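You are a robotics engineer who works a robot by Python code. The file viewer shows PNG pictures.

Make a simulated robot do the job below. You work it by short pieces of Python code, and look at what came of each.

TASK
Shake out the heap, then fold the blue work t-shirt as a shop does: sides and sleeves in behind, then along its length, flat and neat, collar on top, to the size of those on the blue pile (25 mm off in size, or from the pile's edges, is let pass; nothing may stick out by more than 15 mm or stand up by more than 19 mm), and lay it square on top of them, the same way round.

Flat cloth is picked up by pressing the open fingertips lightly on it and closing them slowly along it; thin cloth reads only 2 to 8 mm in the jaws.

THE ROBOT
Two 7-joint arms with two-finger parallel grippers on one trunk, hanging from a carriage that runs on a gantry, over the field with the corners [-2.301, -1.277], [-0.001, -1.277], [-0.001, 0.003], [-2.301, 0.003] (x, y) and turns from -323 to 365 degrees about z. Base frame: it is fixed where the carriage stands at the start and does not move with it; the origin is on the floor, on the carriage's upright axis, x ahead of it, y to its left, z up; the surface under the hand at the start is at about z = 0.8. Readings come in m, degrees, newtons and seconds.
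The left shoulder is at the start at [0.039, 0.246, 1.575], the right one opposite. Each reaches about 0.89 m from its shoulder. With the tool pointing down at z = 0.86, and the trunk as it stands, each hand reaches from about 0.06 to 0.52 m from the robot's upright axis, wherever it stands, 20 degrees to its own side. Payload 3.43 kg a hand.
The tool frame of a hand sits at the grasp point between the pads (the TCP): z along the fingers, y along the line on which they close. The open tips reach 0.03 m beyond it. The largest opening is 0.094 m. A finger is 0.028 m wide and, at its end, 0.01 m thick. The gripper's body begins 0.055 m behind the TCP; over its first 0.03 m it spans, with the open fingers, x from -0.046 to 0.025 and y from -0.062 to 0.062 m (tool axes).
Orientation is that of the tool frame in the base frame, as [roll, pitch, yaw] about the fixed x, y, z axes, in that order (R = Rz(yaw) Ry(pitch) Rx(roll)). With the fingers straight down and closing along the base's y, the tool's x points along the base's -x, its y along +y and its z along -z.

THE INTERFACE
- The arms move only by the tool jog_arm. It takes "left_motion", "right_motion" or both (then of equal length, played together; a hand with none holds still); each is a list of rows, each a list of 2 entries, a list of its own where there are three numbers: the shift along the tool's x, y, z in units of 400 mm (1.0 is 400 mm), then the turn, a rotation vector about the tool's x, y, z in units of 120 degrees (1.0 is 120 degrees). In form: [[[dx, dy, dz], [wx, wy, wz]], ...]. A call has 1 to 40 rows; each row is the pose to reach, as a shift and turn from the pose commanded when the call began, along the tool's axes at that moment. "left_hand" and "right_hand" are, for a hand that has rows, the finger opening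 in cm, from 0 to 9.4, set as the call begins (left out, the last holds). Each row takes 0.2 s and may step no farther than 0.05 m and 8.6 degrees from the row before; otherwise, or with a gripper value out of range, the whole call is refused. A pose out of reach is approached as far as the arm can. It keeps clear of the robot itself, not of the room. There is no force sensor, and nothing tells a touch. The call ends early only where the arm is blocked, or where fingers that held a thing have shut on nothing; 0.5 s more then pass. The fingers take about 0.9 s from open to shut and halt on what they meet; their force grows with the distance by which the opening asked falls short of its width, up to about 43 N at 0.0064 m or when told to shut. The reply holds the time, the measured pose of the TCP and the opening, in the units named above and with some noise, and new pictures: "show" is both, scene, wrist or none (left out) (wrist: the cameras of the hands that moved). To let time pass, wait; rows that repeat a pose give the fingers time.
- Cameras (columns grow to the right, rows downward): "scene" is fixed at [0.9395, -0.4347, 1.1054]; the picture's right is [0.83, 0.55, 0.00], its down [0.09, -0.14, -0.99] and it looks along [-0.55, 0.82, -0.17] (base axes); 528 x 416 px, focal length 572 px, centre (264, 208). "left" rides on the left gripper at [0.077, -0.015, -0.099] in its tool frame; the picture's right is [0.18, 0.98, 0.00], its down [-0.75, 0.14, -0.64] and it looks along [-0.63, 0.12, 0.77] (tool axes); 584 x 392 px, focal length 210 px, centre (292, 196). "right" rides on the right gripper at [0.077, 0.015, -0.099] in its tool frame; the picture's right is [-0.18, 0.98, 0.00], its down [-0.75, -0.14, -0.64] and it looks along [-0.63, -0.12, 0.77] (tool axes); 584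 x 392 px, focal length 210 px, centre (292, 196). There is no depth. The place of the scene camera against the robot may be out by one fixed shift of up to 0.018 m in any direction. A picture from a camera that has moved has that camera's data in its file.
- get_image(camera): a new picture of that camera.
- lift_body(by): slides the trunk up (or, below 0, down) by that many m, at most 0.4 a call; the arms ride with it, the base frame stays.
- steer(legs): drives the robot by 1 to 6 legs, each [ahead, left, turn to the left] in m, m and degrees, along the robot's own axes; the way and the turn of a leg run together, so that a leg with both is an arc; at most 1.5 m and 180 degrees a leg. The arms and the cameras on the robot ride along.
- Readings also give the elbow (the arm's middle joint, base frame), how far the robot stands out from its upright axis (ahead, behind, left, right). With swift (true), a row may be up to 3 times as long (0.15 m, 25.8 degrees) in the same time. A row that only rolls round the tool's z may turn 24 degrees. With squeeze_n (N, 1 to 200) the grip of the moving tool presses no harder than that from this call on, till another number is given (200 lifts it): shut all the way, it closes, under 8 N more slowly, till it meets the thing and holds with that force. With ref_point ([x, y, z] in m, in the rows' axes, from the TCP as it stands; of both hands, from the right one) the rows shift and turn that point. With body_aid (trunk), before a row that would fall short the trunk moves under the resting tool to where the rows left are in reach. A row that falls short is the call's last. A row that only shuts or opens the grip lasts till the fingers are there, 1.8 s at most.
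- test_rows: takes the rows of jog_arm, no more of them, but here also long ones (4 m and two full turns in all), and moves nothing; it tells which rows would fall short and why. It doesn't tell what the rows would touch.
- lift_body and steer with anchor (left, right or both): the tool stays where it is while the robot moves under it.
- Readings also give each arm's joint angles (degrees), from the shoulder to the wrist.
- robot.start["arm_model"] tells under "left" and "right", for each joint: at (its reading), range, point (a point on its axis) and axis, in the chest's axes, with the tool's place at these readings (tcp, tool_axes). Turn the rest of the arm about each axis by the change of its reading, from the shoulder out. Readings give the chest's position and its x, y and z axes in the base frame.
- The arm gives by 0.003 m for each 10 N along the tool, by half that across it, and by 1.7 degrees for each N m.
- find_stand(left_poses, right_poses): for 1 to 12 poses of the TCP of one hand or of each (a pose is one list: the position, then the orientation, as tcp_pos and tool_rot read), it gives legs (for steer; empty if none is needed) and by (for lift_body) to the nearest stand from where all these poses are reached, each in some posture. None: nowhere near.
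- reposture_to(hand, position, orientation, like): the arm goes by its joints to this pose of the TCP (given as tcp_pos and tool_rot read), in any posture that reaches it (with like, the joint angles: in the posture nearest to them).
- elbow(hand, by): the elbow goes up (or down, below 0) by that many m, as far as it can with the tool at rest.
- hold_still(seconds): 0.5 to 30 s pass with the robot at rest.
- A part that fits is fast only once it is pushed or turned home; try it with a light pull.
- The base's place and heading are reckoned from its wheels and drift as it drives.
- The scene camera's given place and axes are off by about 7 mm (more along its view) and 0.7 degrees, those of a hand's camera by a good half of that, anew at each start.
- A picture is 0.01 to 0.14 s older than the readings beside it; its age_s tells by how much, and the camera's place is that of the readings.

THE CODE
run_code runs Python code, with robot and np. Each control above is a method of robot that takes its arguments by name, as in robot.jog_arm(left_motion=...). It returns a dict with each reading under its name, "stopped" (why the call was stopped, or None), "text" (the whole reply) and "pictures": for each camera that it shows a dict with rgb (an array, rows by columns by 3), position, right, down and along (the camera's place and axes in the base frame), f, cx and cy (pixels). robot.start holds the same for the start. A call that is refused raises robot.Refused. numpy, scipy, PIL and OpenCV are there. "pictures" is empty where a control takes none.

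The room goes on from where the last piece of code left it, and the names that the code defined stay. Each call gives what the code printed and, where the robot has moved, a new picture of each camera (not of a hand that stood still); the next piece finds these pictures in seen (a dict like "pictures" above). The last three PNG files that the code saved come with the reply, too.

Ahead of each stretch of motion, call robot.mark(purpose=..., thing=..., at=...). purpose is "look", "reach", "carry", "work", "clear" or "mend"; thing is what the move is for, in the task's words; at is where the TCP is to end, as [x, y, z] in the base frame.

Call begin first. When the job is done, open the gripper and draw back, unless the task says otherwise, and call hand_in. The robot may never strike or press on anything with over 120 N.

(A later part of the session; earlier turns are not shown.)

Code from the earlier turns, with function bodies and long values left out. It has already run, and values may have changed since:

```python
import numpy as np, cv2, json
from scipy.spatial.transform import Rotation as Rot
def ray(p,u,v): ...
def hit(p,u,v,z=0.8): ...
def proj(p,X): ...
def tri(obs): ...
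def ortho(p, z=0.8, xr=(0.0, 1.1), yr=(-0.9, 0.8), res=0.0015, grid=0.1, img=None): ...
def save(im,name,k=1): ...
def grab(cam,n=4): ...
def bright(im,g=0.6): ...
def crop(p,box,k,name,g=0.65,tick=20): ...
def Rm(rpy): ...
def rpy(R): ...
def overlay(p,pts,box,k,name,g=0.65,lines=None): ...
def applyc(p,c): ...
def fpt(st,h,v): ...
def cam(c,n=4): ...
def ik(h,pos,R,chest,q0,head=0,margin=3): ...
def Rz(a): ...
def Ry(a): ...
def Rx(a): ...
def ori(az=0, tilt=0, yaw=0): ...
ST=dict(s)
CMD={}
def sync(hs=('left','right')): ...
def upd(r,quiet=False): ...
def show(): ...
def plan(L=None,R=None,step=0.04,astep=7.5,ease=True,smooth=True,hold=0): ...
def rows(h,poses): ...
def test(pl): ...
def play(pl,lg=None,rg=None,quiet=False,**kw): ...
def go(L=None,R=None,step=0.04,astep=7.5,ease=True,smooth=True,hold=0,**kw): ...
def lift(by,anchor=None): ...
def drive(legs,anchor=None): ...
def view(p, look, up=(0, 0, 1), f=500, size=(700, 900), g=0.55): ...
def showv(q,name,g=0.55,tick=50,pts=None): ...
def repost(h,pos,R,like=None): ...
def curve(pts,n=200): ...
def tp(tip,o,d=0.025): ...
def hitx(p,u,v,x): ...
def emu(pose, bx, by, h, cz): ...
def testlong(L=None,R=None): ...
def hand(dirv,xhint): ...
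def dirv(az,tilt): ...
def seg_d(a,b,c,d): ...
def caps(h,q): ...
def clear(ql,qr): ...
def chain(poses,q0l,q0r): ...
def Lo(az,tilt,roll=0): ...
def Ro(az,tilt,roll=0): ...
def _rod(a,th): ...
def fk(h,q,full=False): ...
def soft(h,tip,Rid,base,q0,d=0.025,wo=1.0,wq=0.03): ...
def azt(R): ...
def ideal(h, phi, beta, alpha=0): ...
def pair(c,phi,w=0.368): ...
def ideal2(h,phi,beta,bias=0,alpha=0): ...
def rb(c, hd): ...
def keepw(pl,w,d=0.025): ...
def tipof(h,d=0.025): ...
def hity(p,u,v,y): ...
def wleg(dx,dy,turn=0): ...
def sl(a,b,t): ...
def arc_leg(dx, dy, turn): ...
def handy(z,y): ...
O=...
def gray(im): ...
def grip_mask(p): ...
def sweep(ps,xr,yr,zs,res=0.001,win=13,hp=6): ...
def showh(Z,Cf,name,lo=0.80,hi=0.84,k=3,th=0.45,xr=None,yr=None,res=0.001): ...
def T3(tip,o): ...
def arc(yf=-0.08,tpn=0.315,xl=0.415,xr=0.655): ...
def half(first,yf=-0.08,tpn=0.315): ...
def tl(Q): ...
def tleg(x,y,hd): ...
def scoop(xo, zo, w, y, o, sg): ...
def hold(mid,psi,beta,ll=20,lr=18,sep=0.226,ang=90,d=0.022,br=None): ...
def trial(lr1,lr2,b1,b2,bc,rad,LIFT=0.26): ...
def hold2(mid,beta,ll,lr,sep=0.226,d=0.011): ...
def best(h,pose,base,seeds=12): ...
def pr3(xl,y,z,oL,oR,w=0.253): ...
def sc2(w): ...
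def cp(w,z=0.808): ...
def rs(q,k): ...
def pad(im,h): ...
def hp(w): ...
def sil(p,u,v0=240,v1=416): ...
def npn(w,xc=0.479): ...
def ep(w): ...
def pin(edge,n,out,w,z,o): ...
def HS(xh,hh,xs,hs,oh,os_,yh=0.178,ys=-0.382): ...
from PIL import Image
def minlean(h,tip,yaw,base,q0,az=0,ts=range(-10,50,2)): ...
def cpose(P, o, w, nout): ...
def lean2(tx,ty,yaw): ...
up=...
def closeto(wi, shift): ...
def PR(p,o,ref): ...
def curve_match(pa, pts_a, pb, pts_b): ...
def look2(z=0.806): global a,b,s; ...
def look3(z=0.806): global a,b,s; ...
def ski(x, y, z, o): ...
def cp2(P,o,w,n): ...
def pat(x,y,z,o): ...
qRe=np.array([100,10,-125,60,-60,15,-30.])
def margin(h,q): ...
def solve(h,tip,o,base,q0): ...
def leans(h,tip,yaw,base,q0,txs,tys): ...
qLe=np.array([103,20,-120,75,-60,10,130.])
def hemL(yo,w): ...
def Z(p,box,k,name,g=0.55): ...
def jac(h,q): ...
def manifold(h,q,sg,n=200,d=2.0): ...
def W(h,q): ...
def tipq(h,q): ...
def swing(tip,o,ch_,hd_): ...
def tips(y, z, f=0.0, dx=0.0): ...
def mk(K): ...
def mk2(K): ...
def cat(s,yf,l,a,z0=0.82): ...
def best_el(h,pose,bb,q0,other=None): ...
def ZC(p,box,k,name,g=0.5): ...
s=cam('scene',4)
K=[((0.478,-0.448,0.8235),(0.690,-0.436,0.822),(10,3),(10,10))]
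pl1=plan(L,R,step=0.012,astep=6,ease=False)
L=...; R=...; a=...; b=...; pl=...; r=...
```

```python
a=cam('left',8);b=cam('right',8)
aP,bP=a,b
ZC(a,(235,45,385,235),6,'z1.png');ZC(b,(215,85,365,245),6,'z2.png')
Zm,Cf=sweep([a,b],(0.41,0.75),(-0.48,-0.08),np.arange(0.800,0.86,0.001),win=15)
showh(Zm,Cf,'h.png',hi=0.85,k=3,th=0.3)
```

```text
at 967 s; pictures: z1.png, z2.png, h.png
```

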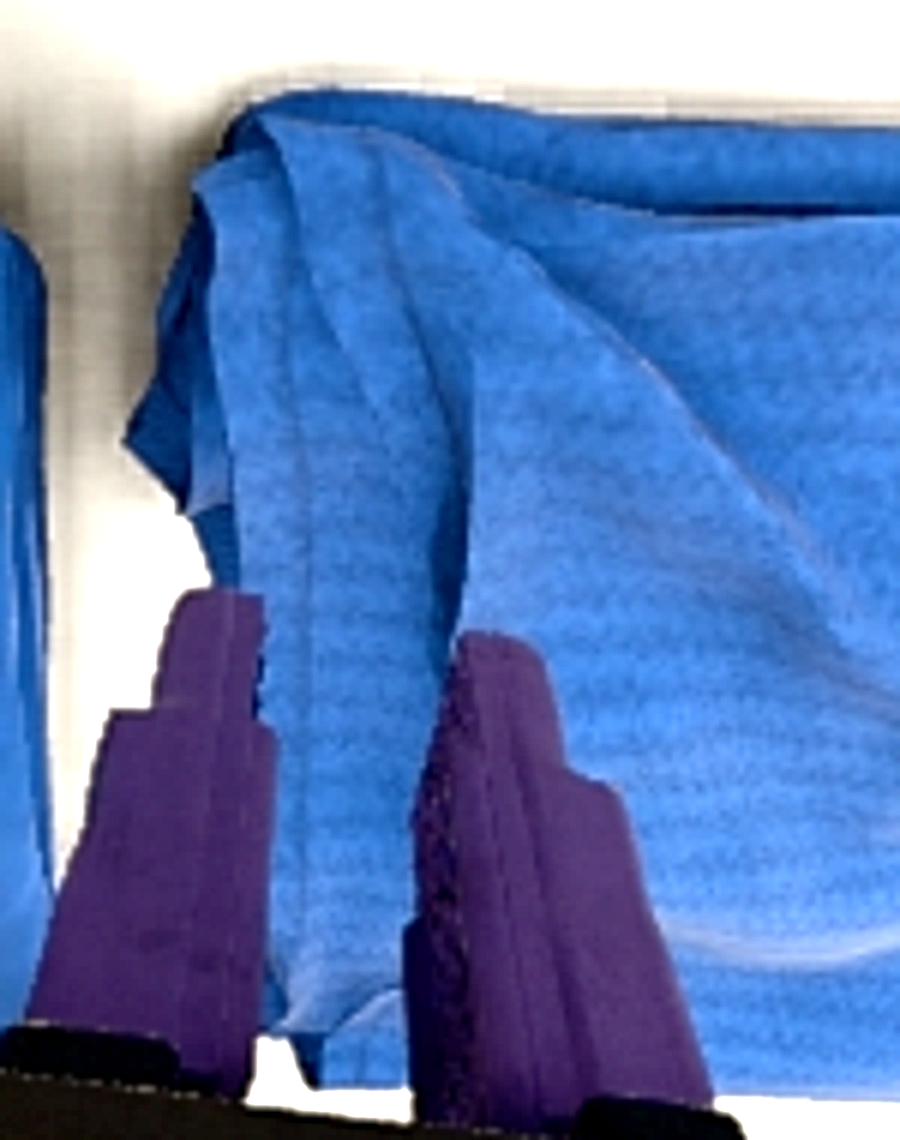

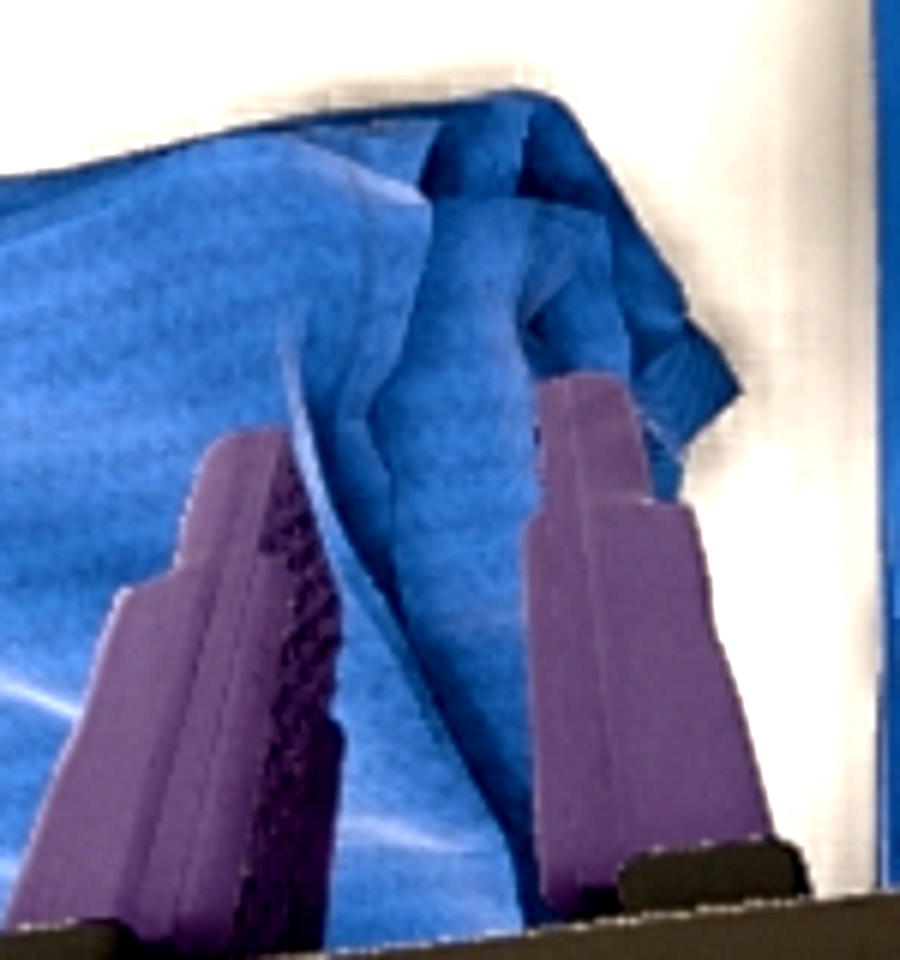

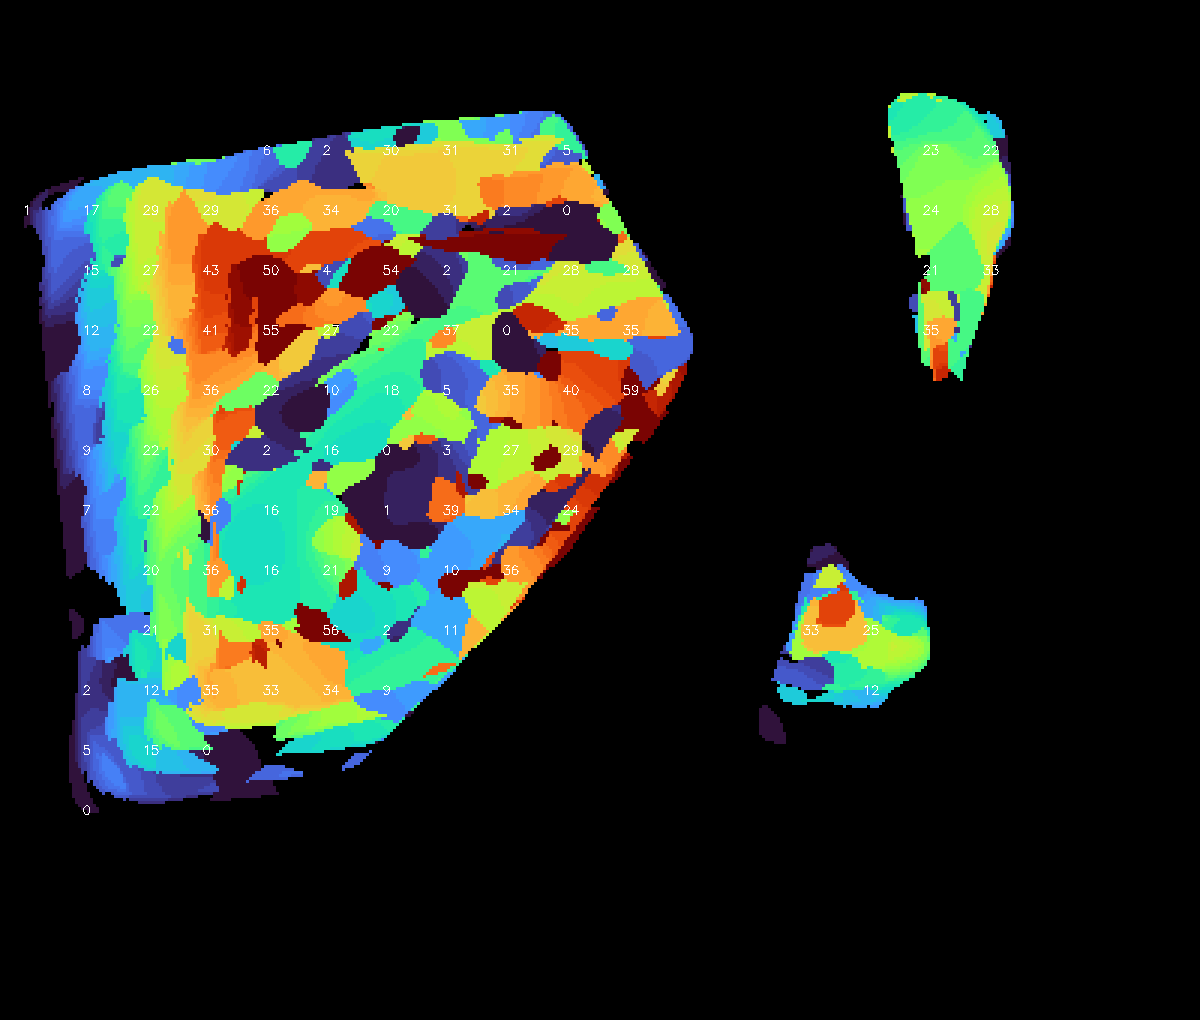

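```python
print(a['position'],b['position'])
O(a,'o1.png',xr=(0.43,0.56),yr=(-0.50,-0.35),res=0.0002,z=0.81,grid=0.01,g=0.45)
O(b,'o2.png',xr=(0.62,0.75),yr=(-0.50,-0.33),res=0.0002,z=0.81,grid=0.01,g=0.45)
```

```text
[ 0.378 -0.44   1.045] [ 0.746 -0.445  1.068]
at 967 s; pictures: o1.png, o2.png
```

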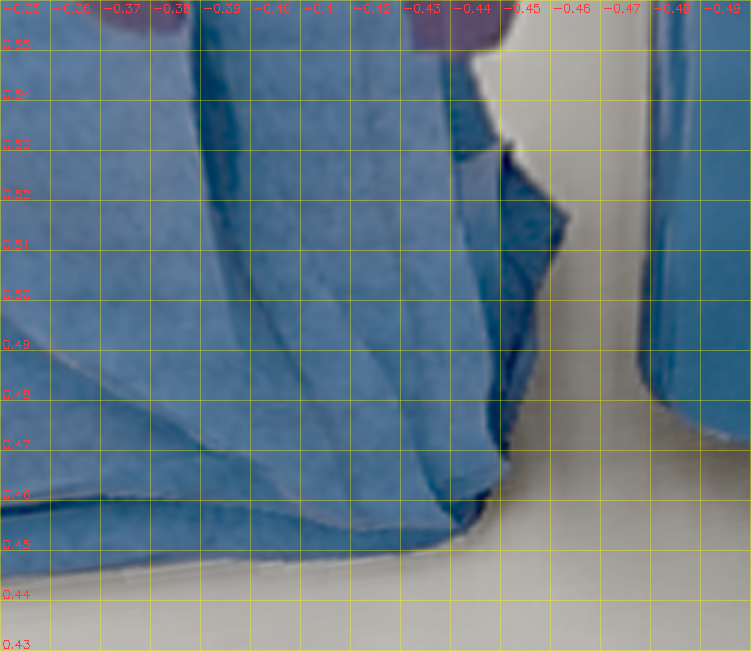

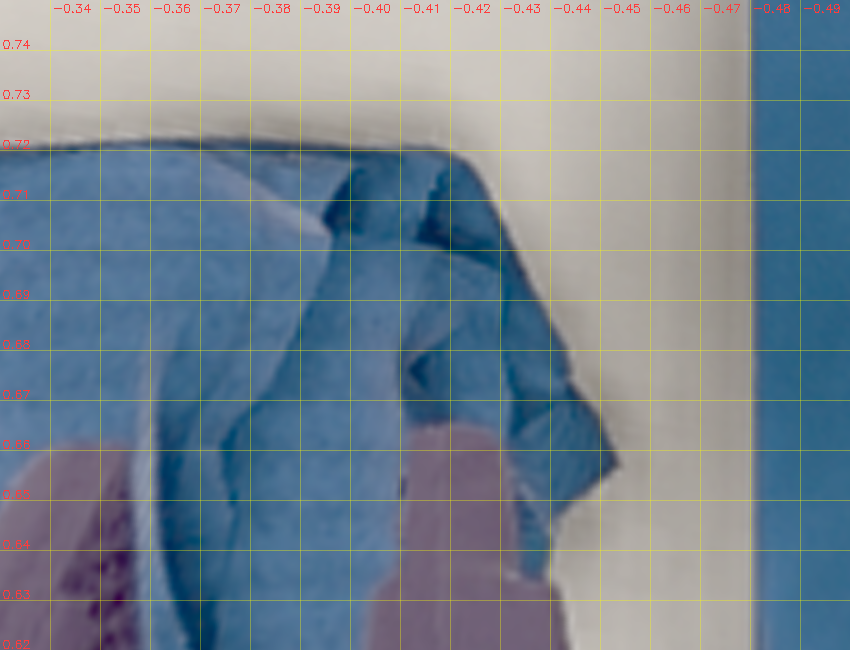

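```python
nC=np.array([0.07,-1.,0]);nC/=np.linalg.norm(nC)
def shL(yo,w,ty,z=0.8012): return cp2((0.473-0.07*(yo+0.43),yo,z),lean2(7,ty,3),w,nC)
def shR(yo,w,ty,z=0.8012): return cp2((0.699-0.07*(yo+0.41),yo,z),lean2(9,ty,184),w,nC)
seqS=[((-0.460,0.057,12),(-0.445,0.069,10)),((-0.449,0.045,13.5),(-0.431,0.054,12)),((-0.438,0.034,15),(-0.417,0.039,14)),((-0.429,0.024,16),(-0.404,0.026,16))]
L=[up(shL(*seqS[0][0]),(0,0.003,0.045))]+[shL(*l) for l,_ in seqS];R=[up(shR(*seqS[0][1]),(0,0.003,0.045))]+[shR(*r_) for _,r_ in seqS]
r=test(plan(L,R,step=0.02))
qL=np.array(ST['left_joint angles']);qR=np.array(ST['right_joint angles'])
bb=(-0.0087,-0.5519,27.0,1.232)
chain([(l,r_,bb) for l,r_ in zip(L,R)],qL,qR)
```

```text
9 rows: every row is in reach
L [  93.  -19. -113.   65.  -76.    0.  151.] 0 0 [ 0.25 -0.29  1.24] | R [  89.   17. -112.   49.  -60.   10.  -30.] 0 0 [ 0.47 -0.67  1.22] | clr 0.045
L [  86.  -20. -114.   60.  -74.   -4.  148.] 0 0 [ 0.25 -0.3   1.2 ] | R [  85.   15. -113.   45.  -55.   10.  -31.] 0 0 [ 0.46 -0.66  1.19] | clr 0.04
L [  85.  -20. -113.   58.  -76.   -7.  146.] 0 0 [ 0.25 -0.3   1.19] | R [  84.   16. -112.   46.  -54.   10.  -31.] 0 0 [ 0.46 -0.66  1.19] | clr 0.041
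L [  83.  -20. -111.   57.  -79.  -10.  145.] 0 0 [ 0.25 -0.3   1.18] | R [  84.   17. -111.   47.  -52.   10.  -31.] 0 0 [ 0.46 -0.67  1.19] | clr 0.041
L [  82.  -20. -110.   56.  -80.  -12.  144.] 0 0 [ 0.25 -0.3   1.18] | R [  83.   17. -110.   47.  -51.   10.  -31.] 0 0 [ 0.46 -0.67  1.18] | clr 0.041
at 967 s; pictures: scene
```

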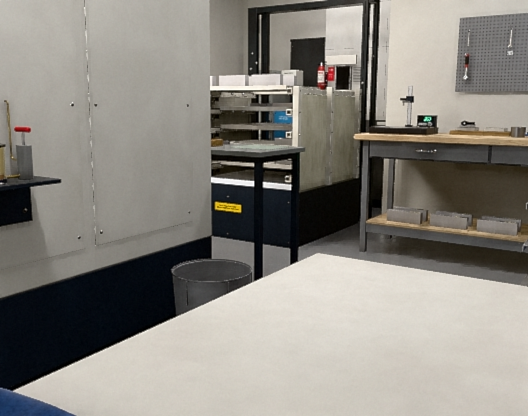

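```python
def pair(mid,psi,ll,lr,half=0.1135):
    # psi: turn of the pinch line about z (0: left toward -x); leans given as (tx,ty) in base axes
    u=Rz(psi)@np.array([1.,0,0]);mid=np.array(mid,float)
    return T3(mid-u*half,lean2(*ll,psi)),T3(mid+u*half,lean2(*lr,180+psi))
qs=(np.array([82,-20,-110,56,-80,-12,144.]),np.array([83,17,-110,47,-51,10,-31.]))
bb=(-0.0087,-0.5519,27.0,1.232)
KF=[((0.585,-0.385,0.88),5,(8,5),(10,14),bb),((0.58,-0.36,1.0),4,(12,-5),(12,14),bb),((0.565,-0.345,1.14),0,(18,-10),(18,14),bb),
((0.53,-0.34,1.16),-20,(20,-2),(20,14),bb),((0.48,-0.335,1.16),-42,(20,5),(20,12),bb),((0.44,-0.325,1.16),-63,(20,10),(20,10),bb)]
P=[(*pair(m,p,ll,lr),b_) for m,p,ll,lr,b_ in KF]
for cz in(1.232,1.17):
    b2=(-0.005,-0.617,0,cz)
    P2=[(*pair((x,-0.617,z),-90,(tx,0),(tx,0)),b2) for x,z,tx in[(0.49,1.16,22),(0.475,1.115,20),(0.55,1.04,15),(0.65,0.94,12),(0.735,0.85,20),(0.80,0.845,34)]]
    chain(P+P2 if cz>1.2 else P2,*(qs if cz>1.2 else (qLe,qRe)));print()
```

```text
L [ 88.  -5. -99.  73. -80.  -9. 146.] 0 0 [ 0.24 -0.21  1.22] | R [  91.   16. -109.   50.  -58.   10.  -30.] 0 0 [ 0.47 -0.66  1.23] | clr 0.077
L [ 97.   9. -89.  88. -81.   1. 146.] 0 0 [ 0.2  -0.14  1.28] | R [ 101.   14. -107.   51.  -68.   12.  -26.] 0 0 [ 0.46 -0.65  1.29] | clr 0.111
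L [111.  18. -85.  95. -81.  13. 144.] 0 0 [ 0.15 -0.11  1.36] | R [ 114.   13. -104.   53.  -78.   12.  -20.] 0 0 [ 0.44 -0.65  1.36] | clr 0.114
L [120.  23. -91. 102. -81.  14. 126.] 0 0 [ 0.12 -0.09  1.39] | R [117.  23. -99.  74. -81.   7.  10.] 0 0 [ 0.44 -0.71  1.38] | clr 0.125
L [126.  27. -97. 109. -81.  15. 104.] 0 0 [ 0.09 -0.09  1.42] | R [ 124.   28. -102.   96.  -81.   10.   46.] 0 0 [ 0.43 -0.75  1.4 ] | clr 0.125
L [ 130.   29. -102.  110.  -81.   14.   81.] 0 0 [ 0.07 -0.08  1.43] | R [ 131.   28. -103.  110.  -81.   14.   81.] 0 0 [ 0.41 -0.76  1.43] | clr 0.117
L [ 131.   29. -102.  112.  -81.   14.   82.] 0 0 [ 0.28 -0.23  1.43] | R [ 131.   29. -102.  112.  -81.   14.   82.] 0 0 [ 0.28 -1.    1.43] | clr 0.117
L [ 127.   30. -104.  116.  -79.   11.   86.] 0 0 [ 0.29 -0.23  1.41] | R [ 127.   30. -104.  116.  -79.   11.   86.] 0 0 [ 0.29 -1.    1.41] | clr 0.117
L [ 117.   24. -111.   98.  -72.    9.   73.] 0 0 [ 0.33 -0.26  1.37] | R [ 118.   24. -111.   98.  -72.    9.   74.] 0 0 [ 0.33 -0.97  1.37] | clr 0.117
L [ 105.   11. -121.   66.  -63.   14.   58.] 0 0 [ 0.37 -0.33  1.3 ] | R [ 105.   11. -121.   66.  -63.   15.   58.] 0 0 [ 0.37 -0.9   1.3 ] | clr 0.106
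L [  90.   -2. -132.   36.  -48.   17.   52.] 0 0 [ 0.37 -0.4   1.21] | R [  90.   -2. -132.   37.  -48.   17.   52.] 0 0 [ 0.37 -0.83  1.21] | clr 0.098
L [  83.   -7. -138.   21.  -36.   14.   53.] 0 0 [ 0.36 -0.43  1.17] | R [  83.   -7. -138.   21.  -36.   14.   53.] 0 0 [ 0.36 -0.8   1.17] | clr 0.105

L [ 142.   26. -109.  106.  -78.   25.   79.] 0 0 [ 0.24 -0.25  1.42] | R [ 140.   27. -105.  106.  -81.   23.   78.] 0 0 [ 0.25 -0.99  1.41] | clr 0.114
L [ 139.   27. -109.  112.  -76.   22.   83.] 0 0 [ 0.25 -0.24  1.4 ] | R [ 136.   28. -106.  112.  -79.   20.   83.] 0 0 [ 0.26 -1.    1.39] | clr 0.117
L [ 128.   21. -117.   97.  -70.   20.   74.] 0 0 [ 0.3  -0.27  1.36] | R [ 126.   22. -113.   96.  -73.   18.   73.] 0 0 [ 0.3  -0.96  1.35] | clr 0.113
L [ 114.    9. -127.   68.  -61.   23.   61.] 0 0 [ 0.35 -0.34  1.29] | R [ 113.   10. -124.   68.  -64.   21.   59.] 0 0 [ 0.35 -0.9   1.28] | clr 0.098
L [  99.    0. -134.   45.  -49.   21.   57.] 0 0 [ 0.37 -0.39  1.2 ] | R [  99.    1. -132.   44.  -51.   19.   55.] 0 0 [ 0.37 -0.84  1.2 ] | clr 0.097
L [  94.   -2. -137.   36.  -38.   12.   57.] 0 0 [ 0.37 -0.41  1.17] | R [  93.   -2. -134.   35.  -40.   10.   55.] 0 0 [ 0.37 -0.83  1.17] | clr 0.11
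at 967 s; pictures: none, as the robot has not moved
```

```python
robot.mark(purpose='reach',thing='folded blue work t-shirt, at its shoulders',at=[0.47,-0.437,0.837])
L=[up(shL(*seqS[0][0]),(0,0.001,0.04)),shL(*seqS[0][0])];R=[up(shR(*seqS[0][1]),(0,0.001,0.04)),shR(*seqS[0][1])]
pl=plan(L,R,step=0.018,hold=1);r=test(pl)
if 'every row' in r['text']:
    play(pl,lg=5.7,rg=6.9)
    a=cam('left',4);b=cam('right',4)
    ZC(a,(190,80,400,240),5,'z1.png');ZC(b,(180,80,390,245),5,'z2.png')
```

```text
9 rows: every row is in reach
left [0.4699, -0.4386, 0.8432] err [ 0.2 -0.3  5.3] 1.1 grip 0.0561 q [88.2, -19.8, -115.8, 61.4, -72.0, -1.5, 148.9] elb [0.254, -0.299, 1.209]
right [0.6937, -0.4163, 0.8384] err [-0.3 -0.1  0.2] 0.3 grip 0.0695 q [84.6, 16.0, -112.0, 45.3, -56.0, 9.6, -31.8] elb [0.464, -0.66, 1.189]
chest [-0.0086, -0.5513, 1.2322] base [-0.0101, -0.5491, 27.0] t 968.9
at 970 s; pictures: scene, right, left, z1.png, z2.png
```

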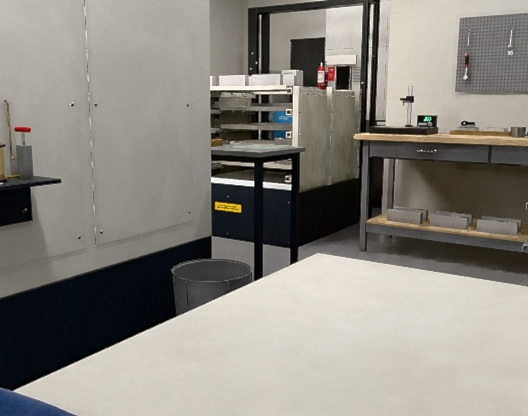

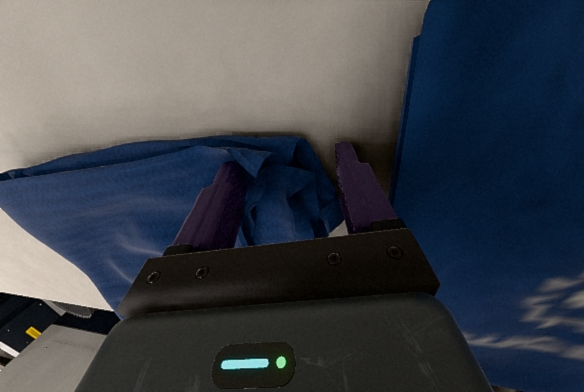

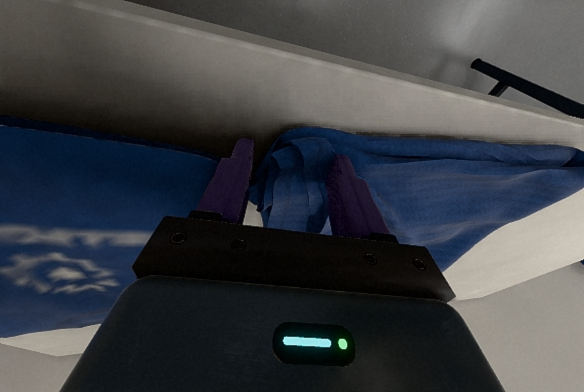

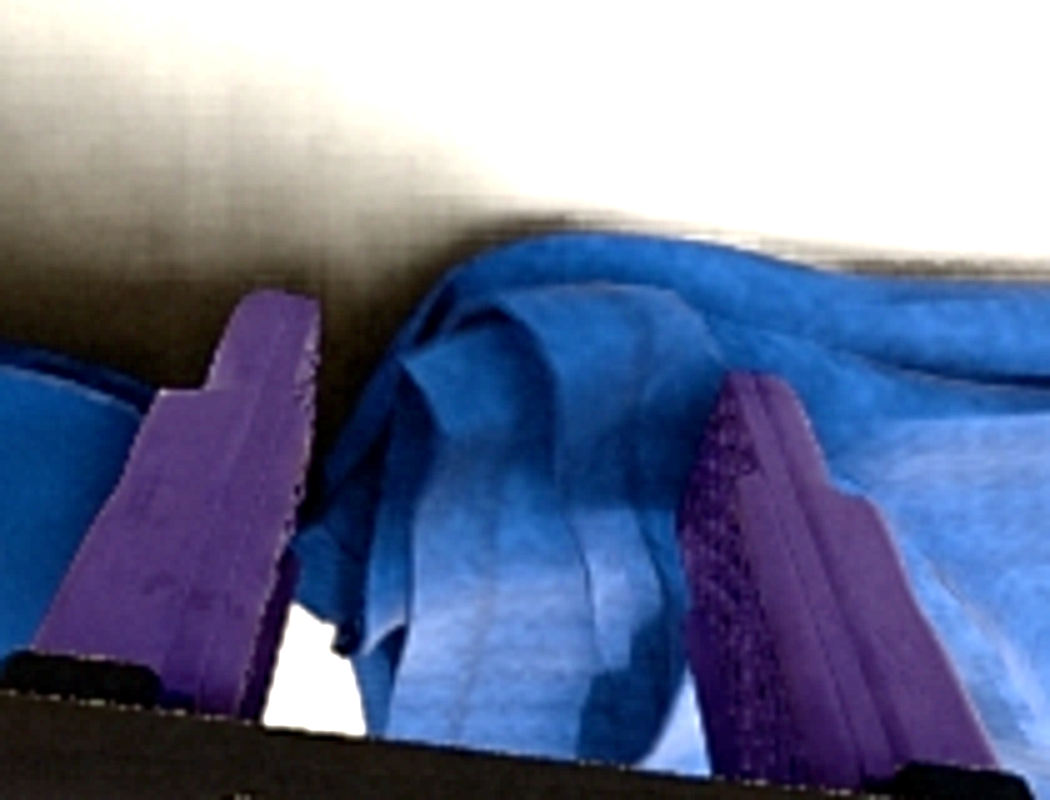

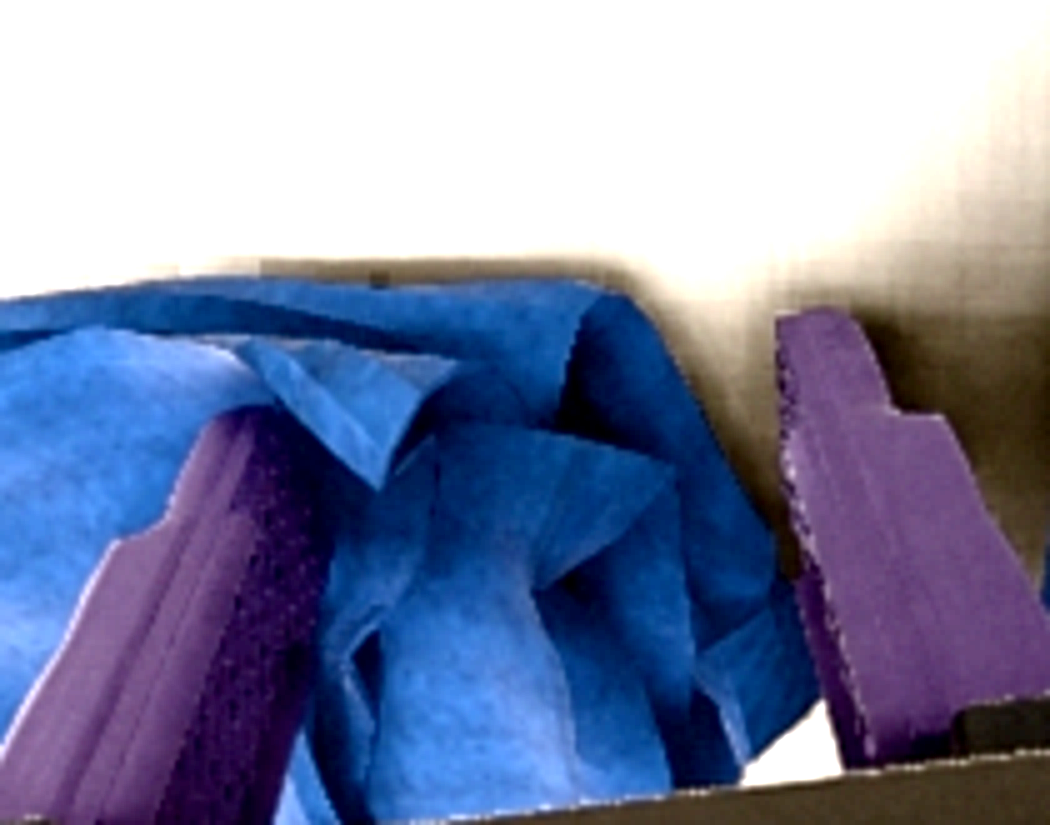

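```python
def meas(h):
    R=Rot.from_euler('xyz',ST[h+'_tool_rot'],degrees=True).as_matrix();p=np.array(ST[h+'_tcp_pos'])
    return p,R
for h in('left','right'):
    p,R=meas(h);rv=Rot.from_matrix(R@CMD[h][1].T).as_rotvec(degrees=True)
    w=ST[h+'_grip_width'];tip=p+R[:,2]*0.03
    print(h,'rot err (base axes)',rv.round(2),'tips',[(tip+s_*R[:,1]*w/2).round(4) for s_ in(-1,1)])
```

```text
left rot err (base axes) [-1.02  0.03 -0.37] tips [array([ 0.475, -0.461,  0.809]), array([ 0.472, -0.405,  0.819])]
right rot err (base axes) [0.13 0.15 0.21] tips [array([ 0.695, -0.377,  0.815]), array([ 0.701, -0.445,  0.804])]
at 970 s; pictures: none, as the robot has not moved
```

```python
robot.mark(purpose='work',thing='pinch the folded blue work t-shirt at its shoulders',at=[0.47,-0.42,0.837])
Lq=[up(shL(-0.460,0.057,12),(0,0,0.0065))]
go(Lq,[(None,None)],step=0.01,quiet=True)
go([up(shL(-0.4525,0.049,12),(0,0,0.0065)),up(shL(-0.4525,0.049,12),(0,0,0.0065))],[shR(-0.438,0.061,11),shR(-0.438,0.061,11)],step=0.01,hold=1,lg=4.9,rg=6.1,quiet=True)
go([shL(-0.452,0.049,12.5)],[shR(-0.438,0.061,11)],step=0.01,hold=1)
def bear():
    for h in('left','right'):
        p,R=meas(h);rv=Rot.from_matrix(R@CMD[h][1].T).as_rotvec(degrees=True)
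        w=ST[h+'_grip_width'];tip=p+R[:,2]*0.03
        print(h,'rot err',rv.round(2),'tips',[(tip+s_*R[:,1]*w/2).round(4) for s_ in(-1,1)])
bear()
a=cam('left',4);b=cam('right',4)
ZC(a,(190,80,400,240),4,'z1.png');ZC(b,(180,80,390,245),4,'z2.png')
```

```text
left [0.4698, -0.435, 0.8382] err [ 0.4 -0.5  1. ] 0.3 grip 0.0486 q [88.7, -21.0, -118.0, 60.9, -71.7, -0.8, 150.0] elb [0.254, -0.306, 1.209]
right [0.6938, -0.4138, 0.8386] err [-0.  -0.1  0.6] 0.4 grip 0.0605 q [84.5, 16.4, -111.4, 45.8, -55.4, 9.7, -31.8] elb [0.464, -0.662, 1.187]
chest [-0.0086, -0.5516, 1.2307] base [-0.0101, -0.5491, 27.0] t 972.6
left rot err [ 0.18 -0.22  0.02] tips [array([ 0.475, -0.452,  0.804]), array([ 0.472, -0.405,  0.814])]
right rot err [0.22 0.29 0.21] tips [array([ 0.696, -0.378,  0.815]), array([ 0.701, -0.438,  0.804])]
at 973 s; pictures: scene, right, left, z1.png, z2.png
```

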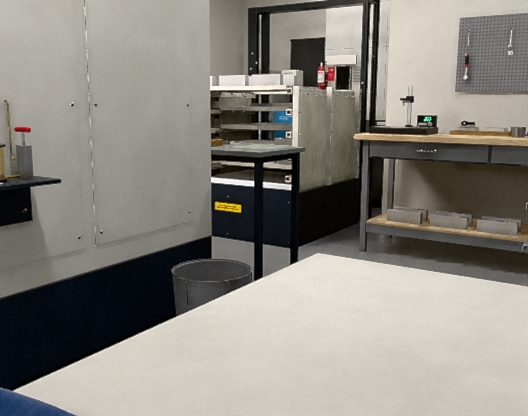

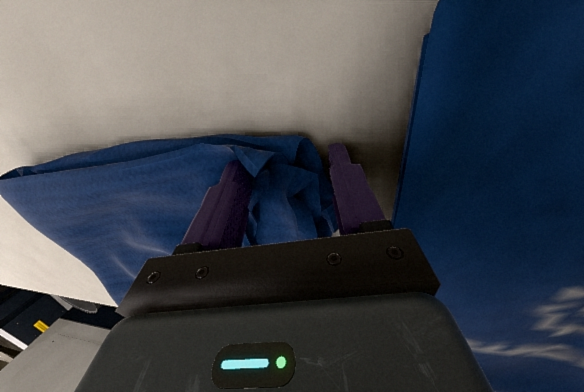

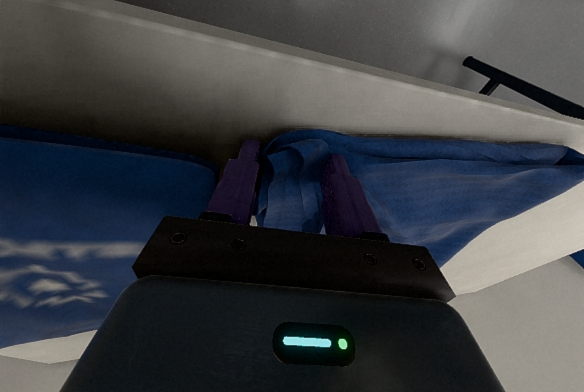

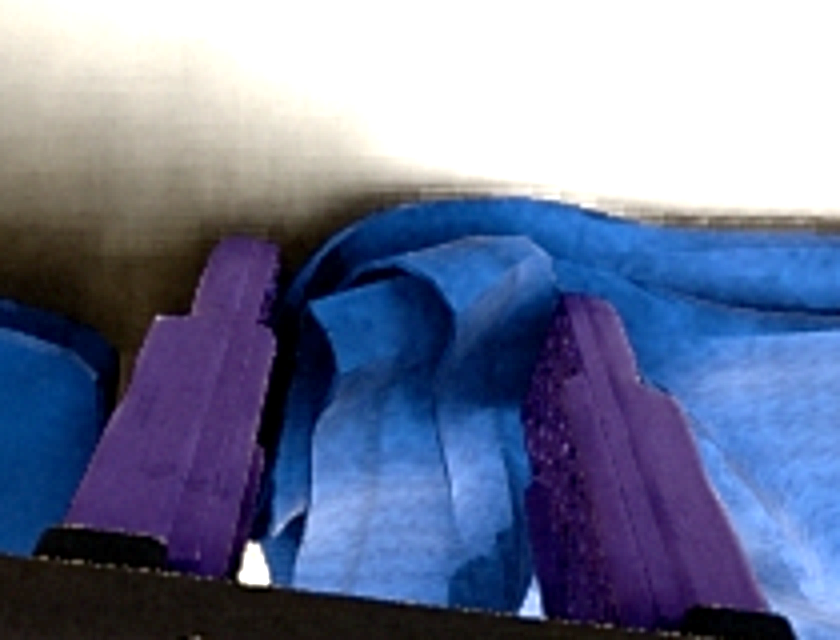

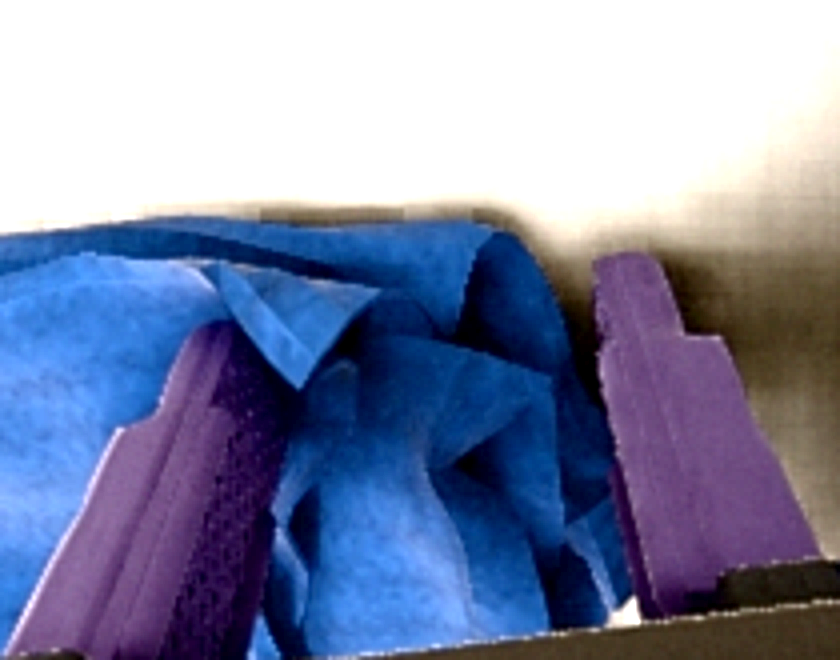

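```python
seq2=[((-0.443,0.039,14),(-0.426,0.048,12.5)),((-0.434,0.030,15.5),(-0.414,0.036,14.5)),((-0.427,0.022,16),(-0.403,0.024,16))]
ims=[]
for l,r_ in seq2:
    go([shL(*l)],[shR(*r_)],step=0.02,hold=1,lg=l[1]*100,rg=r_[1]*100,quiet=True);bear()
    a=cam('left',2);b=cam('right',2)
    ZC(a,(220,100,370,235),4,'z1.png');ZC(b,(210,105,360,240),4,'z2.png')
    ims.append(np.hstack([np.array(Image.open('z1.png')),np.array(Image.open('z2.png'))]))
save(np.vstack(ims),'z3.png');show()
```

```text
left rot err [-0.23  0.   -0.13] tips [array([ 0.474, -0.443,  0.804]), array([ 0.471, -0.405,  0.813])]
right rot err [0.03 0.04 0.11] tips [array([ 0.696, -0.38 ,  0.814]), array([ 0.7  , -0.426,  0.804])]
left rot err [-0.03 -0.06 -0.2 ] tips [array([ 0.473, -0.434,  0.804]), array([ 0.472, -0.407,  0.812])]
right rot err [-0.06 -0.1   0.17] tips [array([ 0.697, -0.38 ,  0.813]), array([ 0.7  , -0.414,  0.804])]
left rot err [ 0.07 -0.25  0.15] tips [array([ 0.473, -0.427,  0.805]), array([ 0.472, -0.408,  0.81 ])]
right rot err [ 0.12 -0.06  0.04] tips [array([ 0.698, -0.381,  0.811]), array([ 0.7  , -0.403,  0.805])]
left [0.469, -0.4258, 0.8363] err [ 0.5 -1.2  1.7] 0.3 grip 0.0196 q [88.4, -22.4, -119.5, 59.4, -73.7, -1.6, 150.3] elb [0.254, -0.314, 1.207]
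right [0.694, -0.4003, 0.8363] err [ 1.1 -0.7  1.1] 0.1 grip 0.0231 q [83.2, 18.1, -109.2, 47.5, -51.2, 9.5, -31.7] elb [0.466, -0.672, 1.181]
chest [-0.0083, -0.5519, 1.2306] base [-0.0101, -0.549, 27.0] t 975.5
at 976 s; pictures: scene, right, left, z1.png, z2.png, z3.png
```

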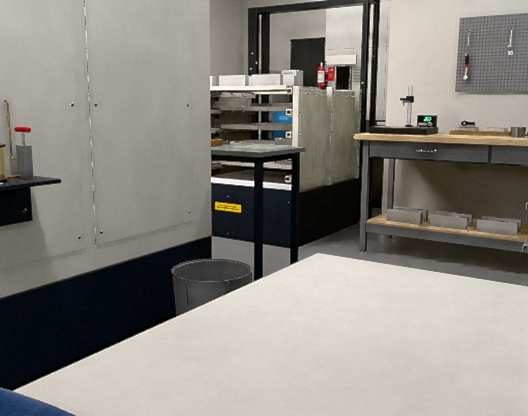

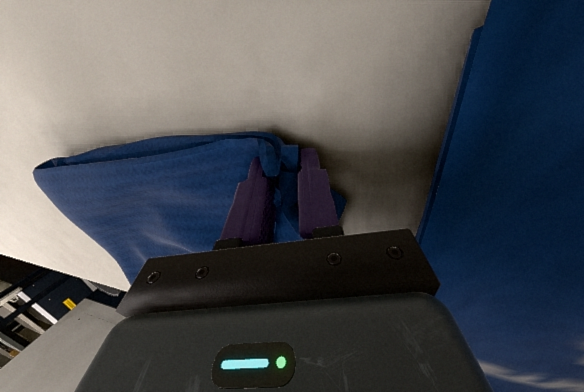

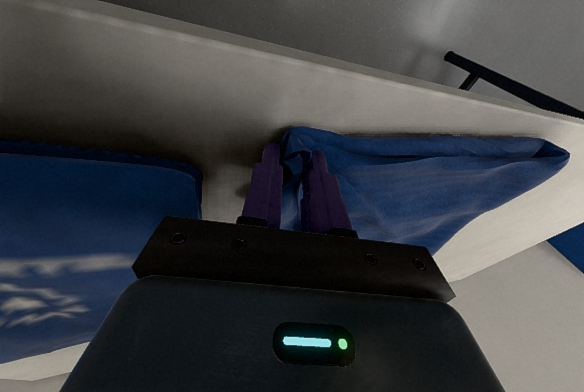

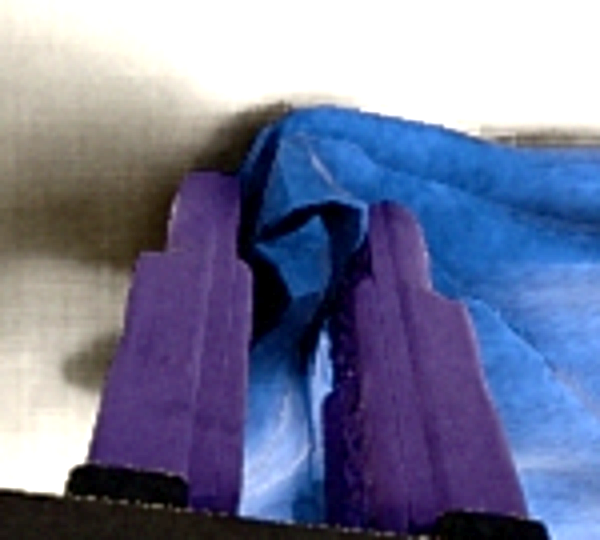

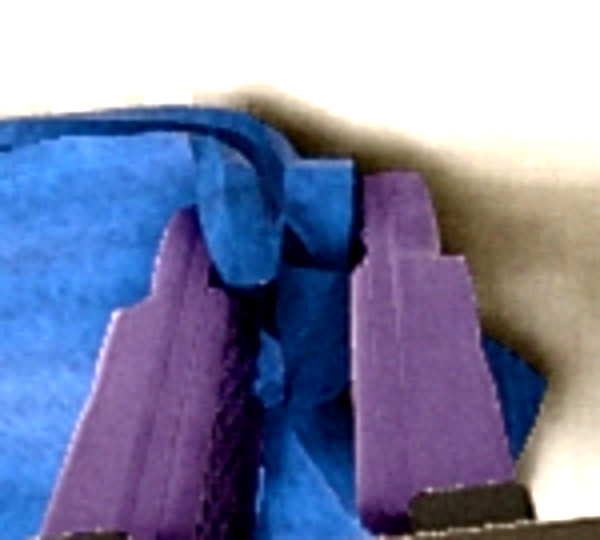

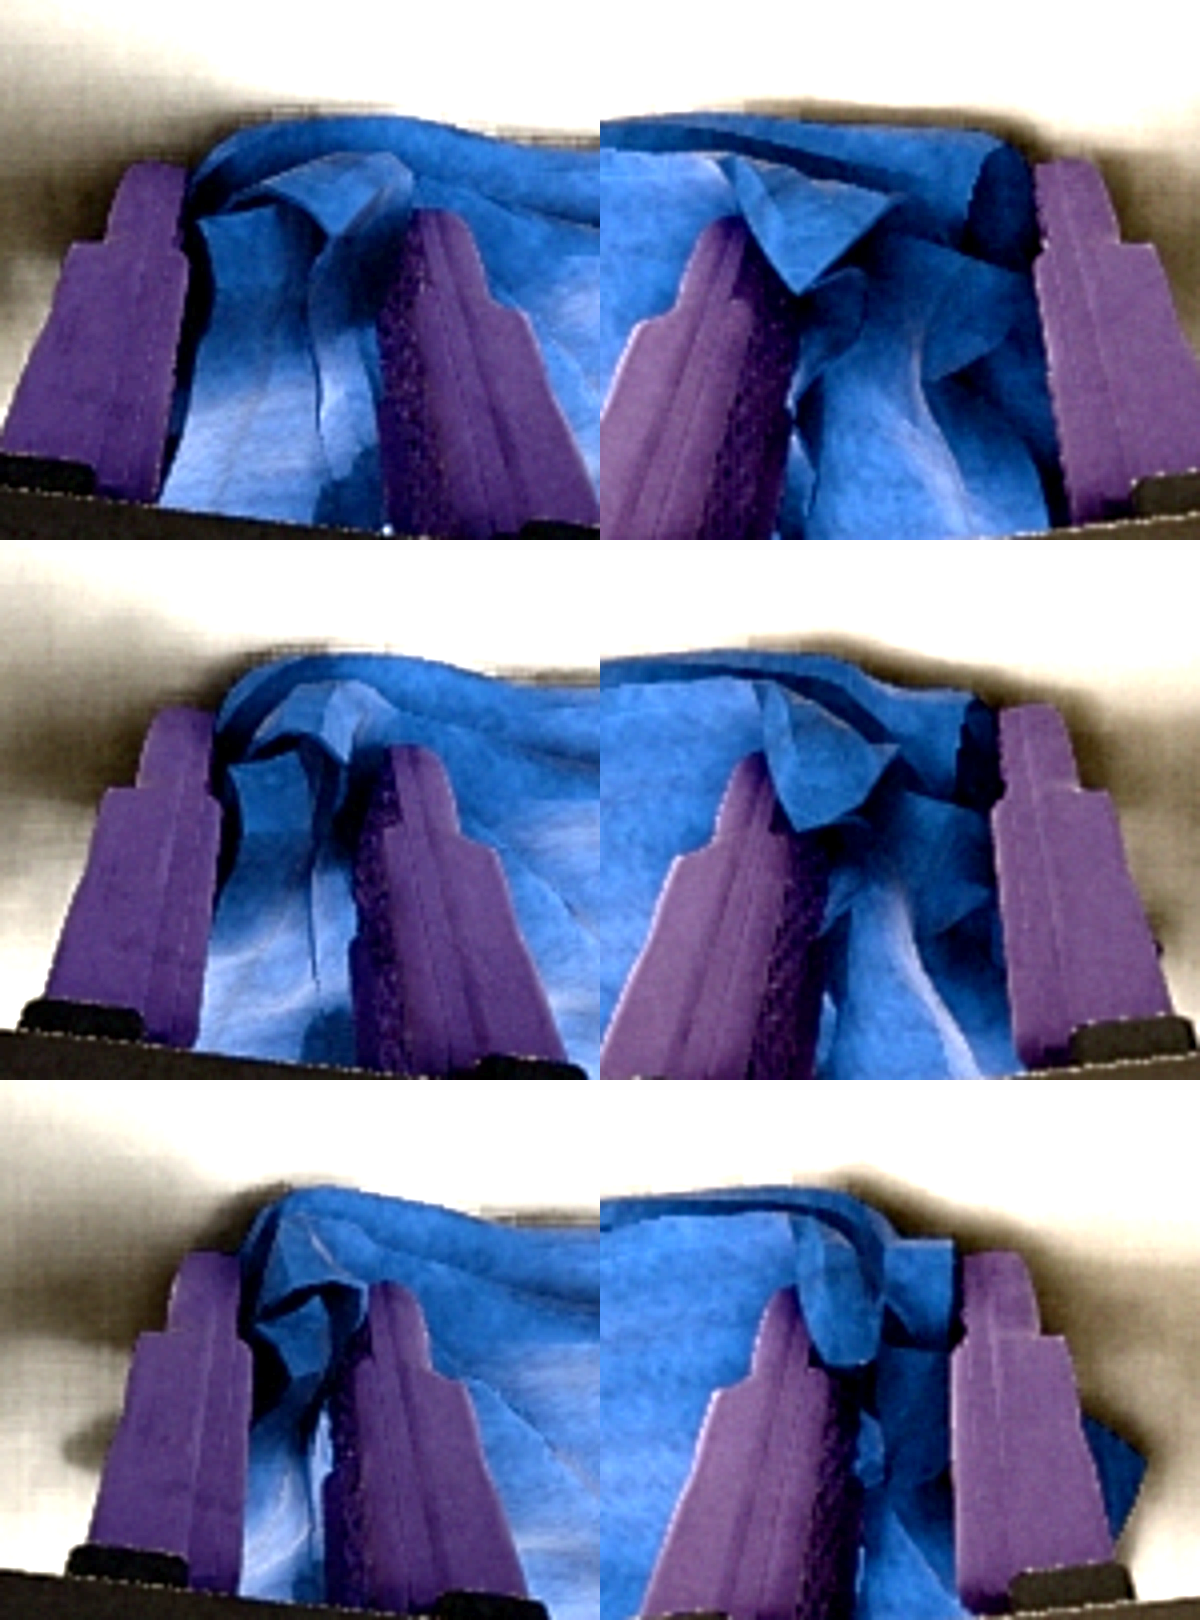

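```python
go([(None,None)],[(None,None)],hold=2,lg=0,rg=0)
tL0=tipof('left',0.03);tR0=tipof('right',0.03);print(tL0,tR0)
robot.mark(purpose='carry',thing='folded blue work t-shirt onto the blue pile',at=[0.73,-0.503,0.88])
L=[T3(tL0+[0,0.005,0.025],lean2(7,13,3)),T3(tL0+[0,0.03,0.10],lean2(9,3,3))]
R=[T3(tR0+[0,0.004,0.025],lean2(9,15,184)),T3(tR0+[-0.002,0.028,0.10],lean2(11,14,184))]
pl=plan(L,R,step=0.022);r=test(pl)
if 'every row' in r['text'] and min(ST['left_grip_width'],ST['right_grip_width'])>0.004:
    play(pl)
    a=cam('left',4);b=cam('right',4)
    ZC(a,(200,70,480,240),4,'z1.png');ZC(b,(120,70,400,245),4,'z2.png')
```

```text
left [0.47, -0.4231, 0.8385] err [1.5 1.5 3.9] 0.4 grip 0.0077 q [88.6, -22.3, -119.3, 59.3, -74.0, -1.5, 150.1] elb [0.254, -0.313, 1.208]
right [0.6939, -0.3975, 0.8389] err [1.  2.1 3.7] 0.6 grip 0.0086 q [83.4, 18.3, -108.9, 47.9, -51.1, 9.5, -31.8] elb [0.466, -0.673, 1.182]
chest [-0.0079, -0.5511, 1.2307] base [-0.0101, -0.5491, 27.0] t 977.6
[ 0.472 -0.416  0.806] [ 0.697 -0.391  0.807]
6 rows: every row is in reach
left [0.4675, -0.3887, 0.9359] err [ 0.1 -0.7  0.3] 0.2 grip 0.0064 q [98.3, -3.2, -107.5, 79.9, -71.4, 2.1, 149.6] elb [0.234, -0.205, 1.272]
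right [0.6895, -0.3709, 0.9354] err [-0.4 -0.3  0.1] 0.2 grip 0.0079 q [93.2, 15.7, -109.0, 51.1, -60.3, 9.7, -27.0] elb [0.465, -0.656, 1.241]
chest [-0.0088, -0.5516, 1.2326] base [-0.0101, -0.5491, 27.0] t 979.9
at 980 s; pictures: scene, right, left, z1.png, z2.png
```

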